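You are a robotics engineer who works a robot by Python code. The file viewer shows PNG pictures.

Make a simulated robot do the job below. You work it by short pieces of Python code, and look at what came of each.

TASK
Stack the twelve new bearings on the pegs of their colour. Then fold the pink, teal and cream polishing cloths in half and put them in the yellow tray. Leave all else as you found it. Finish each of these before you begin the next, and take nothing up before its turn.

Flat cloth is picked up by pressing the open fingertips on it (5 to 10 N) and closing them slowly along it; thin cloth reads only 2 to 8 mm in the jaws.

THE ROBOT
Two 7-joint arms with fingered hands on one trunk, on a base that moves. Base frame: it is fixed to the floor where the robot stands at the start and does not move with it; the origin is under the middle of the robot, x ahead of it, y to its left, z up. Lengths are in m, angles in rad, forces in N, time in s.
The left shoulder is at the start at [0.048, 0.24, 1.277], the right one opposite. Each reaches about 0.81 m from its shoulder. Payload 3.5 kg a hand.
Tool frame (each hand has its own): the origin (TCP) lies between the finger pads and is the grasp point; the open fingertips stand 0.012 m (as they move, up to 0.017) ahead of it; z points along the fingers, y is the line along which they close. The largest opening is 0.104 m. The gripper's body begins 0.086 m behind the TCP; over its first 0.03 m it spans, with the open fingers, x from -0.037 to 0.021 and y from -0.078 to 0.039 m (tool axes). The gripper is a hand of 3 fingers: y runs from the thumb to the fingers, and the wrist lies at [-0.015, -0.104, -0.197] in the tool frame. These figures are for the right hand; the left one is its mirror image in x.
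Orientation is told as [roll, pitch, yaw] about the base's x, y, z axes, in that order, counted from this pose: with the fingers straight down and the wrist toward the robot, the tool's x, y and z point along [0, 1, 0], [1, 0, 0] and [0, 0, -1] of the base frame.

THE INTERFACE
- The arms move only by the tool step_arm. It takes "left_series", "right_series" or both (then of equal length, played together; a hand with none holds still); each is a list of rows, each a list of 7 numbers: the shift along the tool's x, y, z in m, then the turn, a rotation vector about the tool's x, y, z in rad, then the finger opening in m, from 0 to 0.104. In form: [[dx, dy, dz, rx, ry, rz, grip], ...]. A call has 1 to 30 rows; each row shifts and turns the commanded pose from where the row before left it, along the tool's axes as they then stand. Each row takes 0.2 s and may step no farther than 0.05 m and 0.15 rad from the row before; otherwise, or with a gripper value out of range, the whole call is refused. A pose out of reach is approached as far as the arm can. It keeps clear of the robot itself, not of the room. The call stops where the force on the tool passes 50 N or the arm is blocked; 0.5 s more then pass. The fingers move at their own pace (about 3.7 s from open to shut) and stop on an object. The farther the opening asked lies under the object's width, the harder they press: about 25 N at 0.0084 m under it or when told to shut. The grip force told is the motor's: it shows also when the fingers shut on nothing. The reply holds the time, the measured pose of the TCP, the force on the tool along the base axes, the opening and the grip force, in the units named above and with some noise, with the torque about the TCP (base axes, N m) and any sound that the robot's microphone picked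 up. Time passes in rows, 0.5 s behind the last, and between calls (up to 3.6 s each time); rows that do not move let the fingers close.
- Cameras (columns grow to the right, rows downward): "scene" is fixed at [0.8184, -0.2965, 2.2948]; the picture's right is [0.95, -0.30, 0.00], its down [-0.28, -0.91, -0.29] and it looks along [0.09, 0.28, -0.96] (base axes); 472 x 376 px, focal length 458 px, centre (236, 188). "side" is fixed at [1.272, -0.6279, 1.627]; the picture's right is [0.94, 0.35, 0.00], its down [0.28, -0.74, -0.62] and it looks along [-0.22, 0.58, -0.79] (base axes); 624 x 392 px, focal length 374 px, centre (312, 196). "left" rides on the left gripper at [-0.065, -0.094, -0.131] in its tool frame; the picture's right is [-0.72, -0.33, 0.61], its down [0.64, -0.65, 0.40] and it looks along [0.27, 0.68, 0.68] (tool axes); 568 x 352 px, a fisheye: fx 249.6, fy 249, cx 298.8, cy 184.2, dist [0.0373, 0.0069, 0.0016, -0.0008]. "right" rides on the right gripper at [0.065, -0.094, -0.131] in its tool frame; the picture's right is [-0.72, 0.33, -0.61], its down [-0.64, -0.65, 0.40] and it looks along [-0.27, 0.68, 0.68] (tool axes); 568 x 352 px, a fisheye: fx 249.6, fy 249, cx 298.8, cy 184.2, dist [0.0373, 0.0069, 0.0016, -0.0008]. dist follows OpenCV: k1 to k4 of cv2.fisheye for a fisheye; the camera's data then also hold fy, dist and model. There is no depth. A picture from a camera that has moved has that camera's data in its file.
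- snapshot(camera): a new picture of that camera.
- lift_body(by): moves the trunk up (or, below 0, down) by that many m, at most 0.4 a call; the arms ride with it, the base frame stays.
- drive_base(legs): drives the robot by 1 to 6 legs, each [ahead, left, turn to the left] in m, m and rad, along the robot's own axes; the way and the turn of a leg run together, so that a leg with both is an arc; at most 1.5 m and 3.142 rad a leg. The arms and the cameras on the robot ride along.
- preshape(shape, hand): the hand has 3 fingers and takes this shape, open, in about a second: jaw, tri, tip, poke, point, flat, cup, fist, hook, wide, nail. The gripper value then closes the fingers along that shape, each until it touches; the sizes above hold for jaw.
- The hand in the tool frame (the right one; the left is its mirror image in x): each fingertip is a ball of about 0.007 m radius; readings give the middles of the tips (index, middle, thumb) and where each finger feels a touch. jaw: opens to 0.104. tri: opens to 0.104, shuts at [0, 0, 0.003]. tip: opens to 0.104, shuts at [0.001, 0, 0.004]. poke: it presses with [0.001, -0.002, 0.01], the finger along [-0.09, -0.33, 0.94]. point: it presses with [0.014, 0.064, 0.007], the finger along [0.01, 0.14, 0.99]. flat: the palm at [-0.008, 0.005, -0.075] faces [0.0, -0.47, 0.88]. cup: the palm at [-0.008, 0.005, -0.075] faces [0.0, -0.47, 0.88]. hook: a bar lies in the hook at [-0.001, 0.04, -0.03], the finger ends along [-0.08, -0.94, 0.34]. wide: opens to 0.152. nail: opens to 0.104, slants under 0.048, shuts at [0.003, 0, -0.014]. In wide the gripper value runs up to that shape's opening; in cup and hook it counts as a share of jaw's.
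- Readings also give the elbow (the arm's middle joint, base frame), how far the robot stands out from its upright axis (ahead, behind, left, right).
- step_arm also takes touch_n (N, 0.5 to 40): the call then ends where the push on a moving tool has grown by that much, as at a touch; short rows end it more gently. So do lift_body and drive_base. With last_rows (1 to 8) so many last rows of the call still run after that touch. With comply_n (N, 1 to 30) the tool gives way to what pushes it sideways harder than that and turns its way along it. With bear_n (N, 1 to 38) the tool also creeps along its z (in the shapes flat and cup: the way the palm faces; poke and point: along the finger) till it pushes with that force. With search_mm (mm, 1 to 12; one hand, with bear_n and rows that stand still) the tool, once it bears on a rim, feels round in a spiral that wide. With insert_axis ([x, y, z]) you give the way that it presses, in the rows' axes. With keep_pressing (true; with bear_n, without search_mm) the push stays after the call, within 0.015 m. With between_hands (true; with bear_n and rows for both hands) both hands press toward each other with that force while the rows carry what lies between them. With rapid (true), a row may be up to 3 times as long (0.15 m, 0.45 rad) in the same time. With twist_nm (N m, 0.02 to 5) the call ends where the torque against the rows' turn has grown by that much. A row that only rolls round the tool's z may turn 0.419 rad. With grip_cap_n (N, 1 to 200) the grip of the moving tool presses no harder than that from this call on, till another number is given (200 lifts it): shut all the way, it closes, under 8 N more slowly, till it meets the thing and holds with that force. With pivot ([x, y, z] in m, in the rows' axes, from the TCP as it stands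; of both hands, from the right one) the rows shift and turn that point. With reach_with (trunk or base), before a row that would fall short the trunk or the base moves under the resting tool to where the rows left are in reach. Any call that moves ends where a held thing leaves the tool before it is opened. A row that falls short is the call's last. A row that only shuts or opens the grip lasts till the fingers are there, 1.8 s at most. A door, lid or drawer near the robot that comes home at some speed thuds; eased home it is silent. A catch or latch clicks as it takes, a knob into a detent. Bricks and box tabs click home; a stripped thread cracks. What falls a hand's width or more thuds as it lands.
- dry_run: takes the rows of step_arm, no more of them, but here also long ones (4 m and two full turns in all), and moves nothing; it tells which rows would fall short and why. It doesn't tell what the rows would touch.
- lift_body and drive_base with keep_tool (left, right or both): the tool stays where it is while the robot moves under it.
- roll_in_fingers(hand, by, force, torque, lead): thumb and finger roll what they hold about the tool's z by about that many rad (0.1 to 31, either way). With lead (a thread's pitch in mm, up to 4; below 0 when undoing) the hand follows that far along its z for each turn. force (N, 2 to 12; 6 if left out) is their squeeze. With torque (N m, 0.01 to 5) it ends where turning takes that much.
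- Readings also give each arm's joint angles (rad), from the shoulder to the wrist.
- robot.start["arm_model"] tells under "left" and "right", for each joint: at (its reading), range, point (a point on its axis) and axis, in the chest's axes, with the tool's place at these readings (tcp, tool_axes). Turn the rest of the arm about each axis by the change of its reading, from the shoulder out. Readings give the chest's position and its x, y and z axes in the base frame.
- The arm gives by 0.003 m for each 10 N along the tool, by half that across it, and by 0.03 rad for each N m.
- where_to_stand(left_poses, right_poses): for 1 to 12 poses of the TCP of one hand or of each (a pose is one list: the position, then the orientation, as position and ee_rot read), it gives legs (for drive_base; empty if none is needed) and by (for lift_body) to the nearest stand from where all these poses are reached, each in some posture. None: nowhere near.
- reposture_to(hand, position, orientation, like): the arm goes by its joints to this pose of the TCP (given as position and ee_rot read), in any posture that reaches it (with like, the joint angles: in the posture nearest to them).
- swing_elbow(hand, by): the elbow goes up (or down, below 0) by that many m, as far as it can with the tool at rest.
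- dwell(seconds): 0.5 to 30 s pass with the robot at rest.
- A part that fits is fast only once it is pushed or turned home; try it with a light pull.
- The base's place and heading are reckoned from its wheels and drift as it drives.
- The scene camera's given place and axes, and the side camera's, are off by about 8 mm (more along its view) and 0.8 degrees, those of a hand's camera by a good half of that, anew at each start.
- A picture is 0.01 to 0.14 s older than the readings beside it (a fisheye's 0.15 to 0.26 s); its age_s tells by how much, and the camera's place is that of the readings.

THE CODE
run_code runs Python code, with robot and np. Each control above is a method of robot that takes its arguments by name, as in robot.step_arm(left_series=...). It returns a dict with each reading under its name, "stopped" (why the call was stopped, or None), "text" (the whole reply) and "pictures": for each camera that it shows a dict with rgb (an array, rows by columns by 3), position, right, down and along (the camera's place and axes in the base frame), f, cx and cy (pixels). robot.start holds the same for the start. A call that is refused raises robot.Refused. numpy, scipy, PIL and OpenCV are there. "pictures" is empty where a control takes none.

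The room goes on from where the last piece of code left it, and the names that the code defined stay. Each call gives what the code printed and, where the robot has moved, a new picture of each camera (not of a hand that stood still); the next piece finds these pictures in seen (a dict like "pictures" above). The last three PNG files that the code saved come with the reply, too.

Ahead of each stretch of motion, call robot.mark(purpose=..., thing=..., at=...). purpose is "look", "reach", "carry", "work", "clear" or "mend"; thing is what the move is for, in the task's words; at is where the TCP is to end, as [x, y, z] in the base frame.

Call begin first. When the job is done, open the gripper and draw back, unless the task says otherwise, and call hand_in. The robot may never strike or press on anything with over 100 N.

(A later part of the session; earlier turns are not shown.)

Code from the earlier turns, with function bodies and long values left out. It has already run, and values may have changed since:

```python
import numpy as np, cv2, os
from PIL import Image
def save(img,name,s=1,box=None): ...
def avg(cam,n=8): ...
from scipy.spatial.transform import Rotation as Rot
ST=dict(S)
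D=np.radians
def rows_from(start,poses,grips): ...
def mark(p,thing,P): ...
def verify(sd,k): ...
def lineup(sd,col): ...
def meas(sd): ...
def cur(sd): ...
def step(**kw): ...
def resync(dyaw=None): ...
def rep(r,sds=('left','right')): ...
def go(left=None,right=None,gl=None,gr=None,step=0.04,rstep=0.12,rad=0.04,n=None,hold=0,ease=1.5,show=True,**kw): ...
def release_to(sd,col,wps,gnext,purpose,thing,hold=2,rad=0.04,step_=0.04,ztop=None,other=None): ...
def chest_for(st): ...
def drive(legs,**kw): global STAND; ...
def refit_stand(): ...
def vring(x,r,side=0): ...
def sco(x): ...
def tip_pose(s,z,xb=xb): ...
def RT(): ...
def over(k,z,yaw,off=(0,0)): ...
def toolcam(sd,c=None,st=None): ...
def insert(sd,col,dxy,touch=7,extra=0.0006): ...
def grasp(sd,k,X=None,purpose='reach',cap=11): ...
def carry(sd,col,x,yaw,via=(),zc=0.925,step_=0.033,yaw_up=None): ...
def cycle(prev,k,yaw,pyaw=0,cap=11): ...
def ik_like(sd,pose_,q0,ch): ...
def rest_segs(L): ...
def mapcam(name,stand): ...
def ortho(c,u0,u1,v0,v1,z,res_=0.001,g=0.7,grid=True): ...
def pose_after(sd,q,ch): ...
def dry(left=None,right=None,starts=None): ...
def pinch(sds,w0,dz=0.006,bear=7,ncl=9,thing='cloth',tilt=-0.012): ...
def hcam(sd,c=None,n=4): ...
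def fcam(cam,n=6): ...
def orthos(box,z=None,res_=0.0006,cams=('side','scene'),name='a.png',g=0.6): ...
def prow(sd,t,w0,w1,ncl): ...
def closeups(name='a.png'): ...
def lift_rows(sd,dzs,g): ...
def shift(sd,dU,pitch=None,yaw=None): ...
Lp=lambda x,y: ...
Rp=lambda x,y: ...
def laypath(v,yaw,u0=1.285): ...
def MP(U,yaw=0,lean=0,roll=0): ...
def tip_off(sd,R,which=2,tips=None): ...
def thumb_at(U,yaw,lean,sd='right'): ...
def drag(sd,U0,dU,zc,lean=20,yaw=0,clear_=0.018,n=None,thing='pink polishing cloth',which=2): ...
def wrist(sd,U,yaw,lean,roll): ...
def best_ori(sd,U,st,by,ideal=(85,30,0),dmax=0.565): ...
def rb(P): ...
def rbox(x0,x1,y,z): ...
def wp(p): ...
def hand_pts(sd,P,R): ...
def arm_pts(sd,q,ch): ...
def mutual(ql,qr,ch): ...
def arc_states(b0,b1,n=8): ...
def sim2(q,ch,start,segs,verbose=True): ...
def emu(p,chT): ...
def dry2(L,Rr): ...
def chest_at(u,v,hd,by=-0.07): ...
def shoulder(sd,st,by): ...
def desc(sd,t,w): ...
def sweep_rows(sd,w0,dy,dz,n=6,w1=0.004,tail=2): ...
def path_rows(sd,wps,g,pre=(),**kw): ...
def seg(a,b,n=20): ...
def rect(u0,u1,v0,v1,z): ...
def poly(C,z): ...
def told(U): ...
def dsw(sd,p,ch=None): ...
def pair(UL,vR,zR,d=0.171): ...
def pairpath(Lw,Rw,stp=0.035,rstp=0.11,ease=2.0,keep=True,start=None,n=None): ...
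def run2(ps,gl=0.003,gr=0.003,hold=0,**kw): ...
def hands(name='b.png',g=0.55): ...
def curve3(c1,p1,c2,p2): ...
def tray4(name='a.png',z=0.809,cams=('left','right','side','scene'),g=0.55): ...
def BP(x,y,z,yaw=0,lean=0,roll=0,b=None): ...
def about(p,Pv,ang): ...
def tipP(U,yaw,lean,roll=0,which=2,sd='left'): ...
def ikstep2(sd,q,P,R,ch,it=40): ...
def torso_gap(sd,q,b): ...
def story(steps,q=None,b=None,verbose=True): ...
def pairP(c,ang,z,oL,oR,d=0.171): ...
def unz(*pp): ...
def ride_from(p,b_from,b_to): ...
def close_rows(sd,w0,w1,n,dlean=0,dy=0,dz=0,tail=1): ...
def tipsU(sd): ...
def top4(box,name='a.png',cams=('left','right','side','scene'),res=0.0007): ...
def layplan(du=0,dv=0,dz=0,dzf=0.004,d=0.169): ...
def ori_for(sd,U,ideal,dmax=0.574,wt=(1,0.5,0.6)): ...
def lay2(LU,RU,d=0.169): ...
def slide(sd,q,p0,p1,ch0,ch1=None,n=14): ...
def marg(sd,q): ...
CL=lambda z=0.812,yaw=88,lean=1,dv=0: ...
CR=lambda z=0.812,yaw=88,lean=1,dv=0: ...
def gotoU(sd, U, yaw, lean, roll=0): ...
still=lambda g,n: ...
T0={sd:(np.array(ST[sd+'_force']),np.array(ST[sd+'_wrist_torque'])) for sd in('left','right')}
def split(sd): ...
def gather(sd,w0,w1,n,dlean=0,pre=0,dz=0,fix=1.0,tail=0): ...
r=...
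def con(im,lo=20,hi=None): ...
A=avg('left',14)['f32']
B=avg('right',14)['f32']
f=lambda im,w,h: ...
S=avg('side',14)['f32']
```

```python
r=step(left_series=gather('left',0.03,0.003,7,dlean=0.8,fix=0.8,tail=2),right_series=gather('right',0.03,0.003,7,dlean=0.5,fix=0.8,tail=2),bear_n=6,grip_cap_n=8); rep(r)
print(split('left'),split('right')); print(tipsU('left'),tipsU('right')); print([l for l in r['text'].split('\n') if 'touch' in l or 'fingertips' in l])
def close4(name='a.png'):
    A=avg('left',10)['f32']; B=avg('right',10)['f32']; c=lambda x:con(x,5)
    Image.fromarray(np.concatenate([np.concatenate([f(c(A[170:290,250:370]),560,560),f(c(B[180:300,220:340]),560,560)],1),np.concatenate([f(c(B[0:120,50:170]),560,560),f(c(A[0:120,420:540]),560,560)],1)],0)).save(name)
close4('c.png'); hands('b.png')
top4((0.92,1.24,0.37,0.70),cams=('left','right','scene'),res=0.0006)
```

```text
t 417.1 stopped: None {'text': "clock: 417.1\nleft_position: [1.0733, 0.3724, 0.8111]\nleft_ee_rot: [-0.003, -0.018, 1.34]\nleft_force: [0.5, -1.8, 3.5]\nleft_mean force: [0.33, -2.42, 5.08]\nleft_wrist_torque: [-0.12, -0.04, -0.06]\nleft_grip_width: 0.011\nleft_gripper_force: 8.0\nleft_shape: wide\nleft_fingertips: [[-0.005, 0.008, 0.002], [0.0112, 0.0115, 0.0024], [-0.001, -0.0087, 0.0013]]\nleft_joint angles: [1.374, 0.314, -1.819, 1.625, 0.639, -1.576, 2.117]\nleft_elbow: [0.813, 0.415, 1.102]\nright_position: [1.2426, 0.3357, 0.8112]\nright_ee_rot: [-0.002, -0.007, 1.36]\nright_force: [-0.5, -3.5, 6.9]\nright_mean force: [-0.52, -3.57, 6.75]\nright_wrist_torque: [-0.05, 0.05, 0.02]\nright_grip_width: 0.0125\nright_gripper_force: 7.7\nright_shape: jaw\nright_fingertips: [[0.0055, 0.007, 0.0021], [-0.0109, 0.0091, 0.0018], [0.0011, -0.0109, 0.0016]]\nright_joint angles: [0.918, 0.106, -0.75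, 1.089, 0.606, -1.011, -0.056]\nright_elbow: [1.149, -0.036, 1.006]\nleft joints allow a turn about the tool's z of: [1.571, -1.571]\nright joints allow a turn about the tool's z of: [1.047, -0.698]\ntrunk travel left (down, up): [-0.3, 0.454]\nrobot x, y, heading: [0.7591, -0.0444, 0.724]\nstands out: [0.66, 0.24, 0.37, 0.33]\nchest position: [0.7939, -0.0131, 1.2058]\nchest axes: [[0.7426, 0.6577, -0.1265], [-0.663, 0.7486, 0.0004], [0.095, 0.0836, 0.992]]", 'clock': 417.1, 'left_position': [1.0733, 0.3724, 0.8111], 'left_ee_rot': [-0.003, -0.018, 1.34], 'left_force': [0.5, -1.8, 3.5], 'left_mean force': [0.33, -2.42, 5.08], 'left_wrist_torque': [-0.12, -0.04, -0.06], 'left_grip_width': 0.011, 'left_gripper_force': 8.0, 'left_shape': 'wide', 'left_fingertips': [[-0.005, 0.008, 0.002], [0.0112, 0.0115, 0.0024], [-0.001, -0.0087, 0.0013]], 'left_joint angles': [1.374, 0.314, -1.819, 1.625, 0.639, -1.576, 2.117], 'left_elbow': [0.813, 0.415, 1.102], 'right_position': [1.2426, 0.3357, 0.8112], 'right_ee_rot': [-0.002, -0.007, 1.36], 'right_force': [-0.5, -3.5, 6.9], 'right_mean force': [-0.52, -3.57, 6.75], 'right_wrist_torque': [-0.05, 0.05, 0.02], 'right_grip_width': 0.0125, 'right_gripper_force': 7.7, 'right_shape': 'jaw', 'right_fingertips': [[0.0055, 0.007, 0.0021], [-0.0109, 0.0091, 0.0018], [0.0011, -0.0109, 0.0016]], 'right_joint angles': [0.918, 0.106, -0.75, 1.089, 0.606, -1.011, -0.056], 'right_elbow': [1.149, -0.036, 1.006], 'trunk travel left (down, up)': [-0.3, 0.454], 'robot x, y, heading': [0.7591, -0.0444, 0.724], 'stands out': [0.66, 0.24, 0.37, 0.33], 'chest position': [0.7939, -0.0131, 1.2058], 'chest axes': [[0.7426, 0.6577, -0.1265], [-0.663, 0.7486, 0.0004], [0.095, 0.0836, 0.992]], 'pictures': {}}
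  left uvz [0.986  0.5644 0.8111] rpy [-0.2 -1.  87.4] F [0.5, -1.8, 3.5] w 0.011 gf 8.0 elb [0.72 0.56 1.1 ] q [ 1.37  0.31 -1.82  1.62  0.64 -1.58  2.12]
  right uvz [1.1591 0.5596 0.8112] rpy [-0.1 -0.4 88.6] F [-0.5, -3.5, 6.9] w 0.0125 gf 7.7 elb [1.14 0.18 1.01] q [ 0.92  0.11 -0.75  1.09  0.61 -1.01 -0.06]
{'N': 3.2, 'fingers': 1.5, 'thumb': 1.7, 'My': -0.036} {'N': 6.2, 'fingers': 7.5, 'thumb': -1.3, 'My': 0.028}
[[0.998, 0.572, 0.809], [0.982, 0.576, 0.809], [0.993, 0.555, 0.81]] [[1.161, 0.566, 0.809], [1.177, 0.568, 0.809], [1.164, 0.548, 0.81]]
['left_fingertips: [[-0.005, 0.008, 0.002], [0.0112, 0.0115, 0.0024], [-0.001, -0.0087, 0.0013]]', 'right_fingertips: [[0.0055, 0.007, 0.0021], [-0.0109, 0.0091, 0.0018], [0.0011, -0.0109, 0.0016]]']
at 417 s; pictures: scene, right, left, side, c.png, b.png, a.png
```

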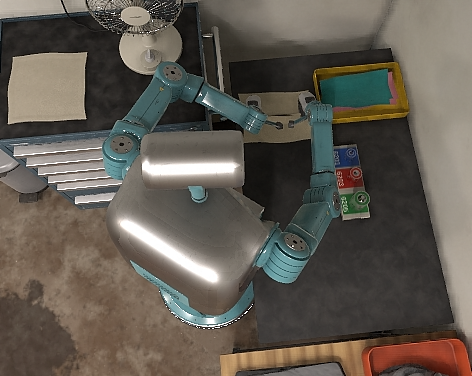

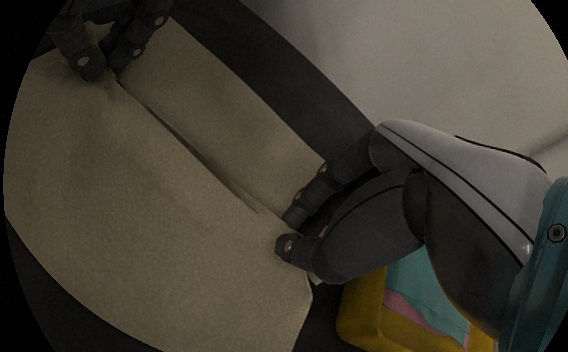

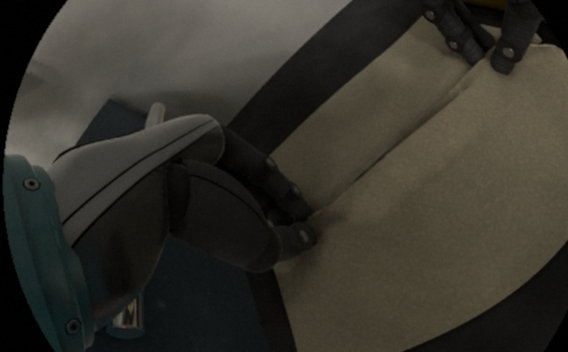

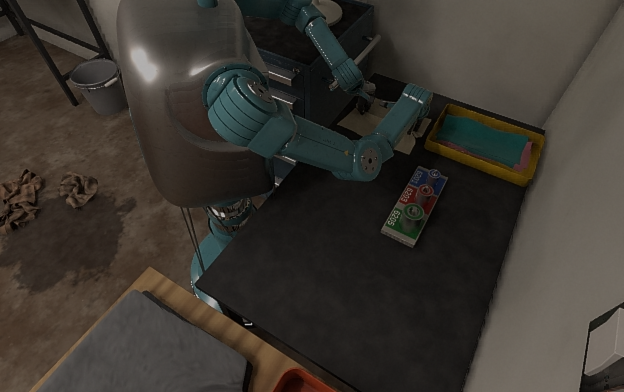

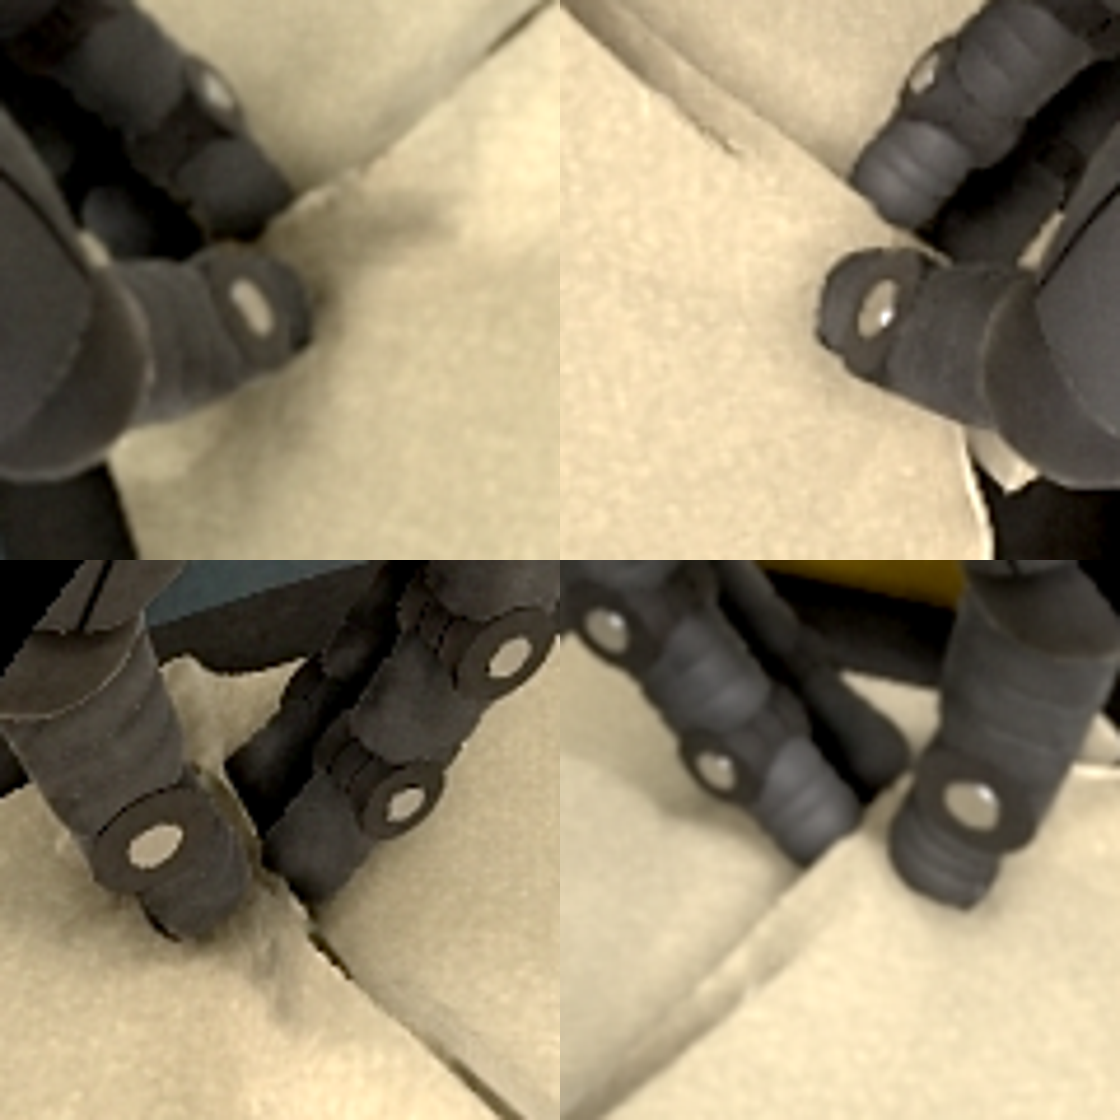

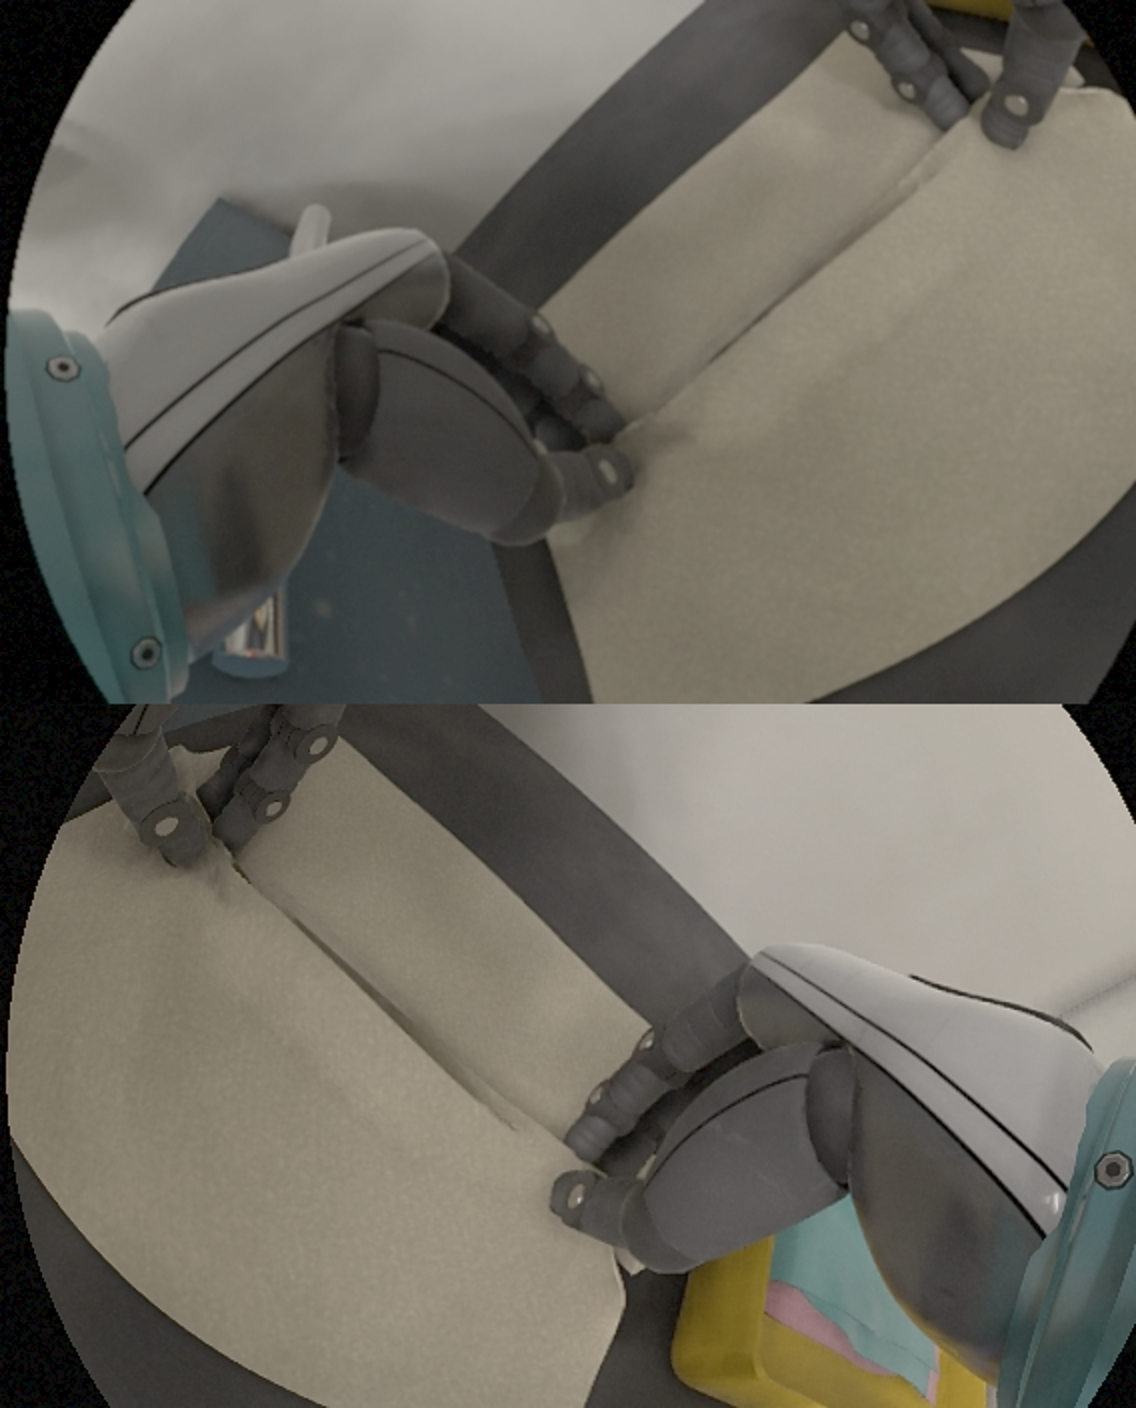

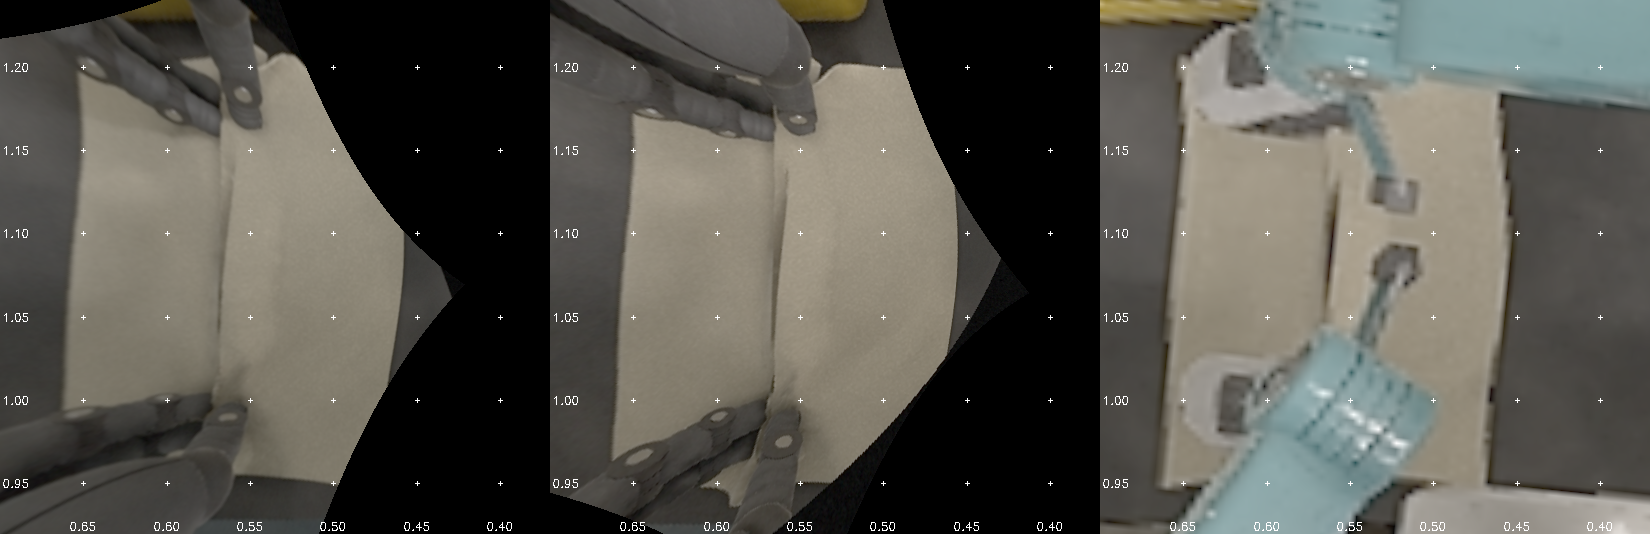

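```python
def arc_rows(sd,offs,g):
    P,R=cur(sd); hy=R[:,1]*[1,1,0]; hy/=np.linalg.norm(hy)
    ps=[(P+hy*a+[0,0,b],R) for a,b in offs]; return rows_from((P,R),ps,[g]*len(ps) if np.isscalar(g) else g)
offs=[(-0.0005,0.004),(-0.003,0.010),(-0.008,0.016),(-0.014,0.020),(-0.019,0.0225),(-0.022,0.0235)]
mark('mend','cream polishing cloth',cur('left')[0]+[0,-0.022,0.0235])
r=step(left_series=arc_rows('left',offs,0.003),right_series=arc_rows('right',offs,0.003)); r.pop('pictures',None)
print(r['stopped']); print([(sd,r[sd+'_grip_width'],r[sd+'_gripper_force']) for sd in('left','right')]); print(tipsU('left'),tipsU('right'))
close4('c.png'); hands('b.png')
top4((0.92,1.24,0.37,0.70),cams=('left','right','scene'),res=0.0006)
```

```text
None
[('left', 0.0103, 7.9), ('right', 0.011, 7.8)]
[[0.998, 0.552, 0.829], [0.981, 0.556, 0.83], [0.992, 0.537, 0.832]] [[1.16, 0.546, 0.828], [1.177, 0.546, 0.829], [1.164, 0.529, 0.83]]
at 419 s; pictures: scene, right, left, side, c.png, b.png, a.png
```

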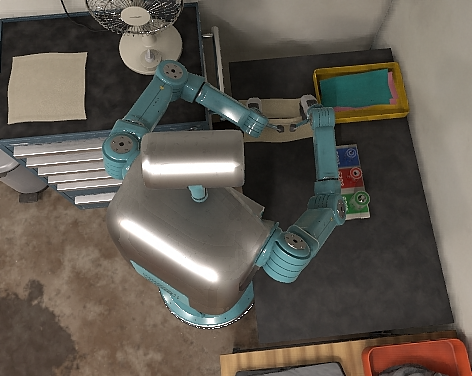

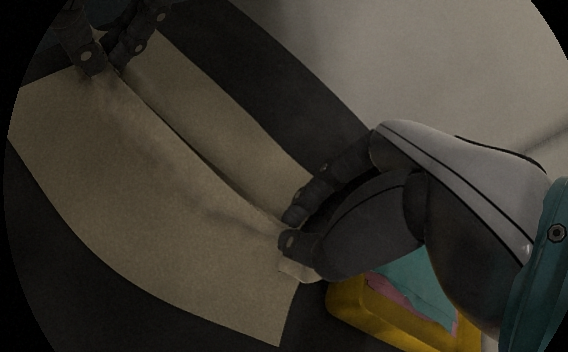

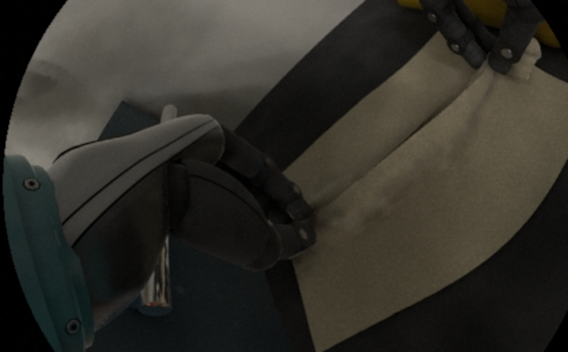

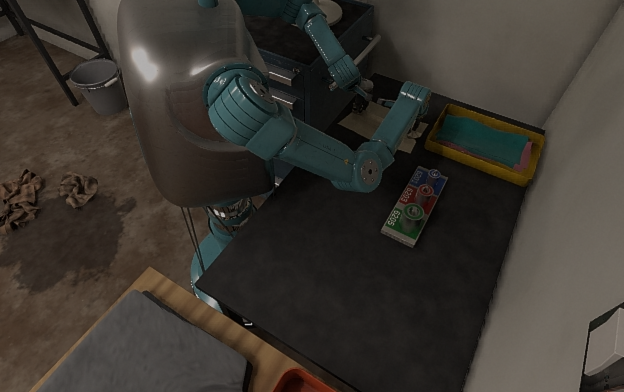

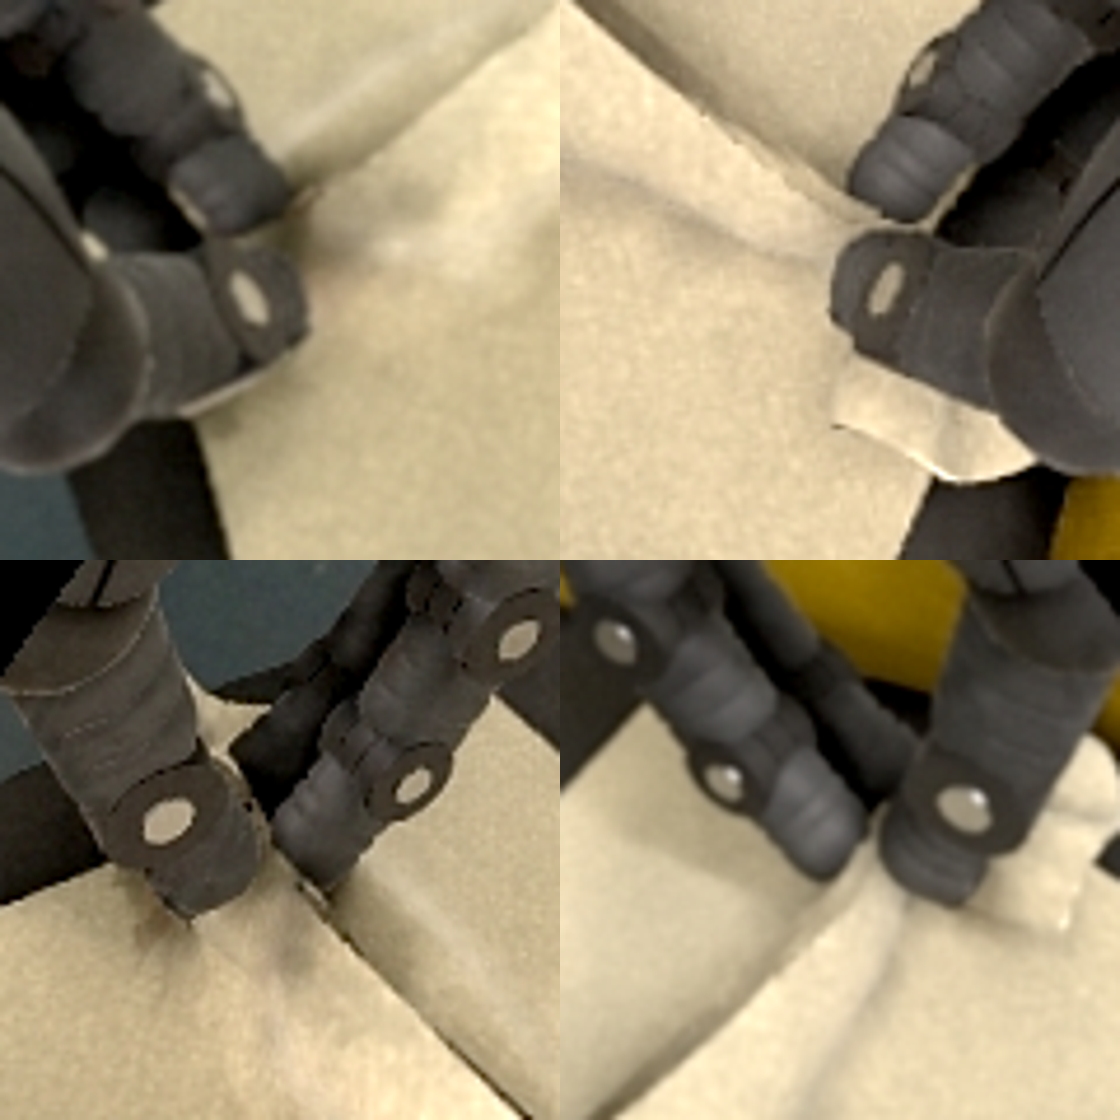

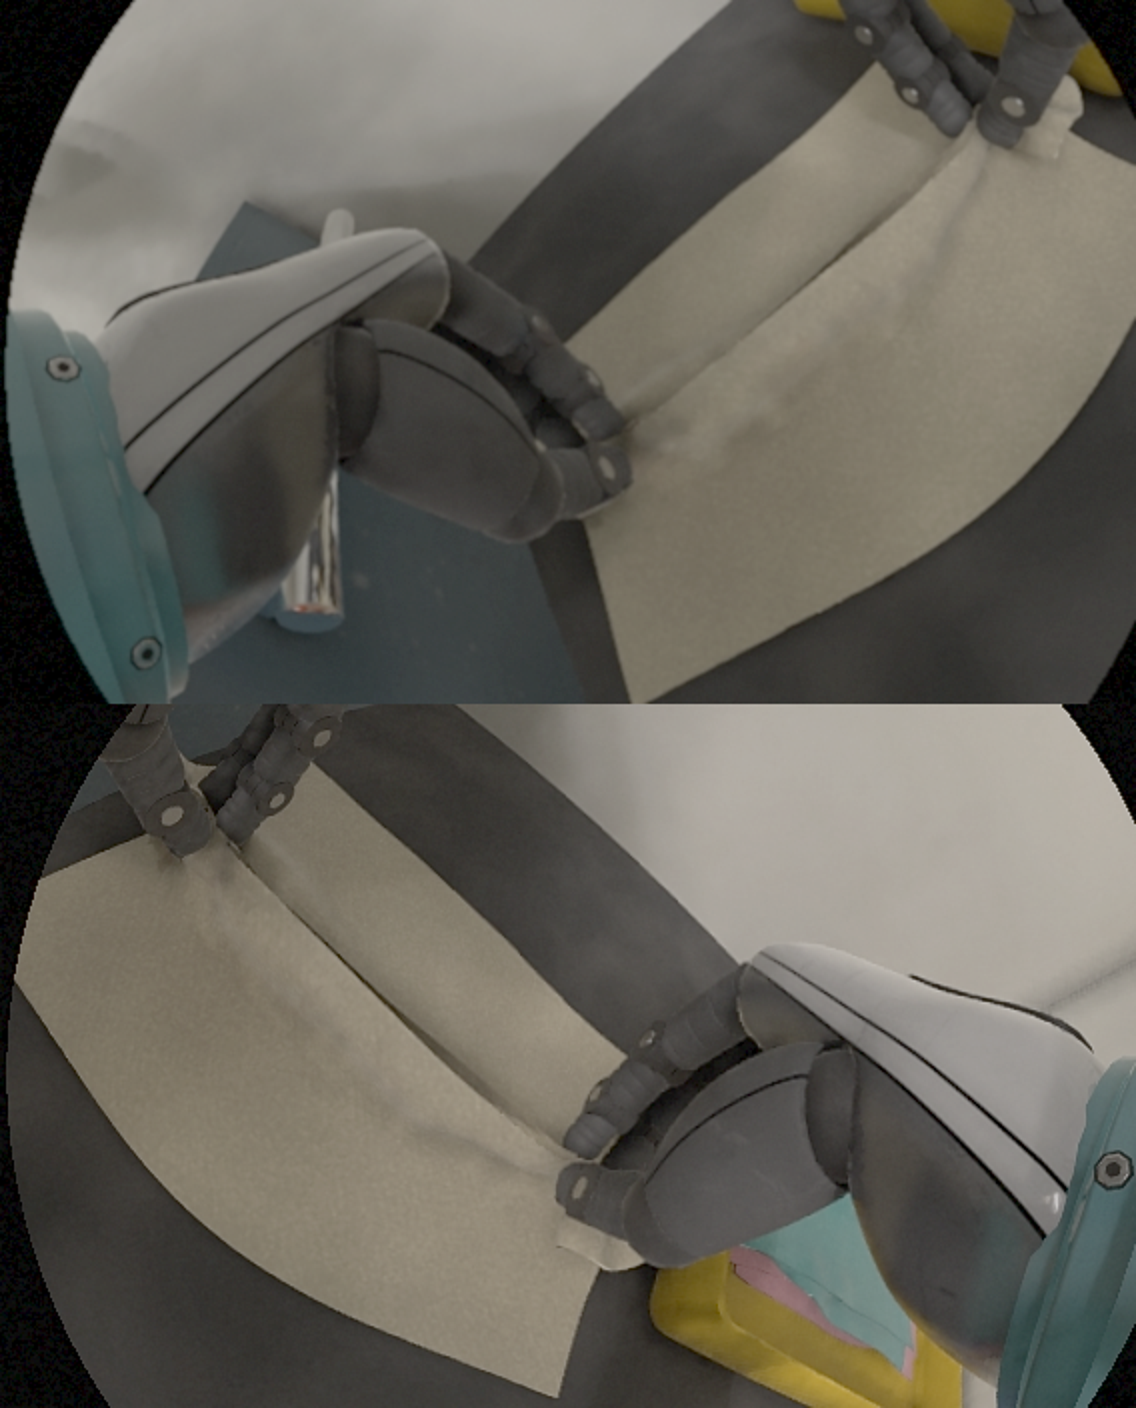

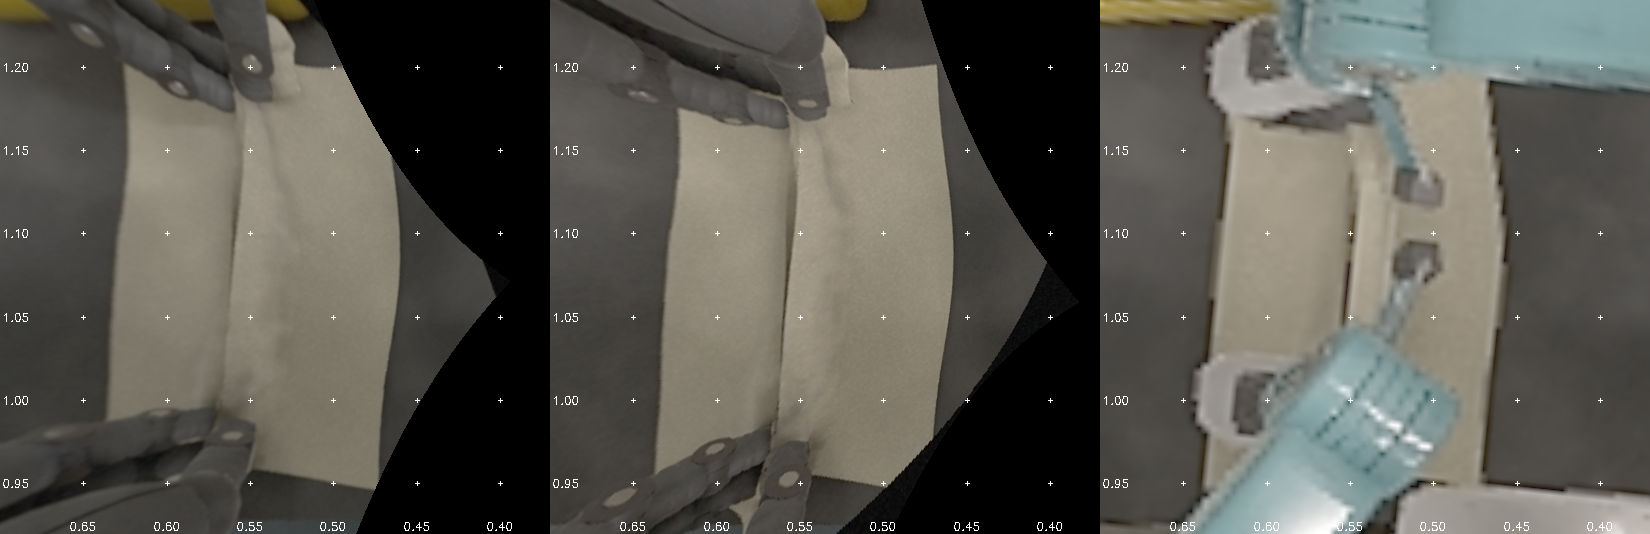

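```python
S=avg('side',24)['f32']; C=avg('scene',24)['f32']; A=avg('left',16)['f32']; B=avg('right',16)['f32']; c=lambda x:con(x,5)
Image.fromarray(np.concatenate([np.concatenate([f(c(S[105:165,385:445]),660,660),f(c(C[85:160,238:313]),660,660)],1),np.concatenate([f(c(A[25:105,470:550]),660,660),f(c(B[215:305,255:345]),660,660)],1)],0)).save('a.png')
```

```text
at 419 s; pictures: a.png
```

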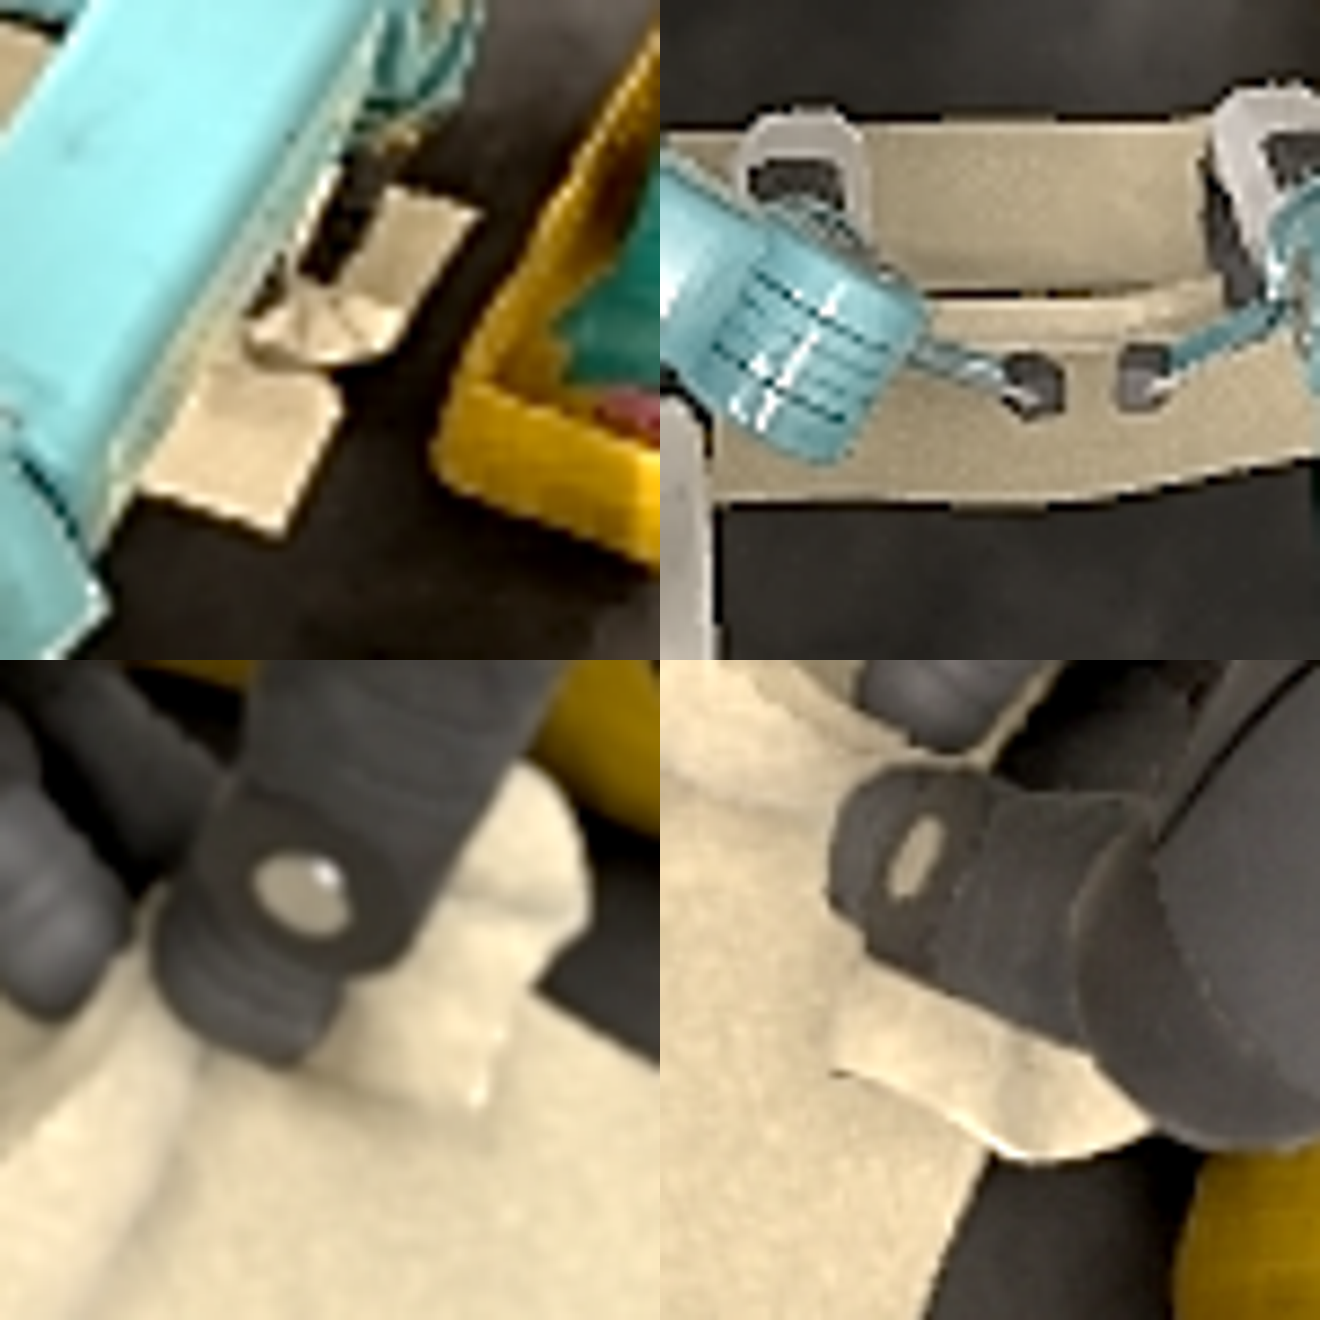

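```python
offs=[(0,0.001),(0,0.002),(0,0.003),(0,0.004),(0,0.004),(0,0.004),(0,0.004)]
mark('mend','cream polishing cloth',cur('left')[0]+[0,0,0.004])
r=step(left_series=arc_rows('left',offs,0.04),right_series=arc_rows('right',offs,0.04))
print(r['stopped']); print([(sd,r[sd+'_grip_width'],r[sd+'_gripper_force']) for sd in('left','right')]); print(tipsU('left'),tipsU('right'))
close4('c.png'); hands('b.png')
top4((0.92,1.24,0.37,0.70),cams=('left','right','scene'),res=0.0006)
```

```text
None
[('left', 0.0399, 0.1), ('right', 0.0399, 0.0)]
[[0.998, 0.57, 0.834], [0.981, 0.571, 0.834], [0.99, 0.516, 0.833]] [[1.16, 0.564, 0.831], [1.177, 0.564, 0.831], [1.165, 0.509, 0.832]]
at 421 s; pictures: scene, right, left, side, c.png, b.png, a.png
```

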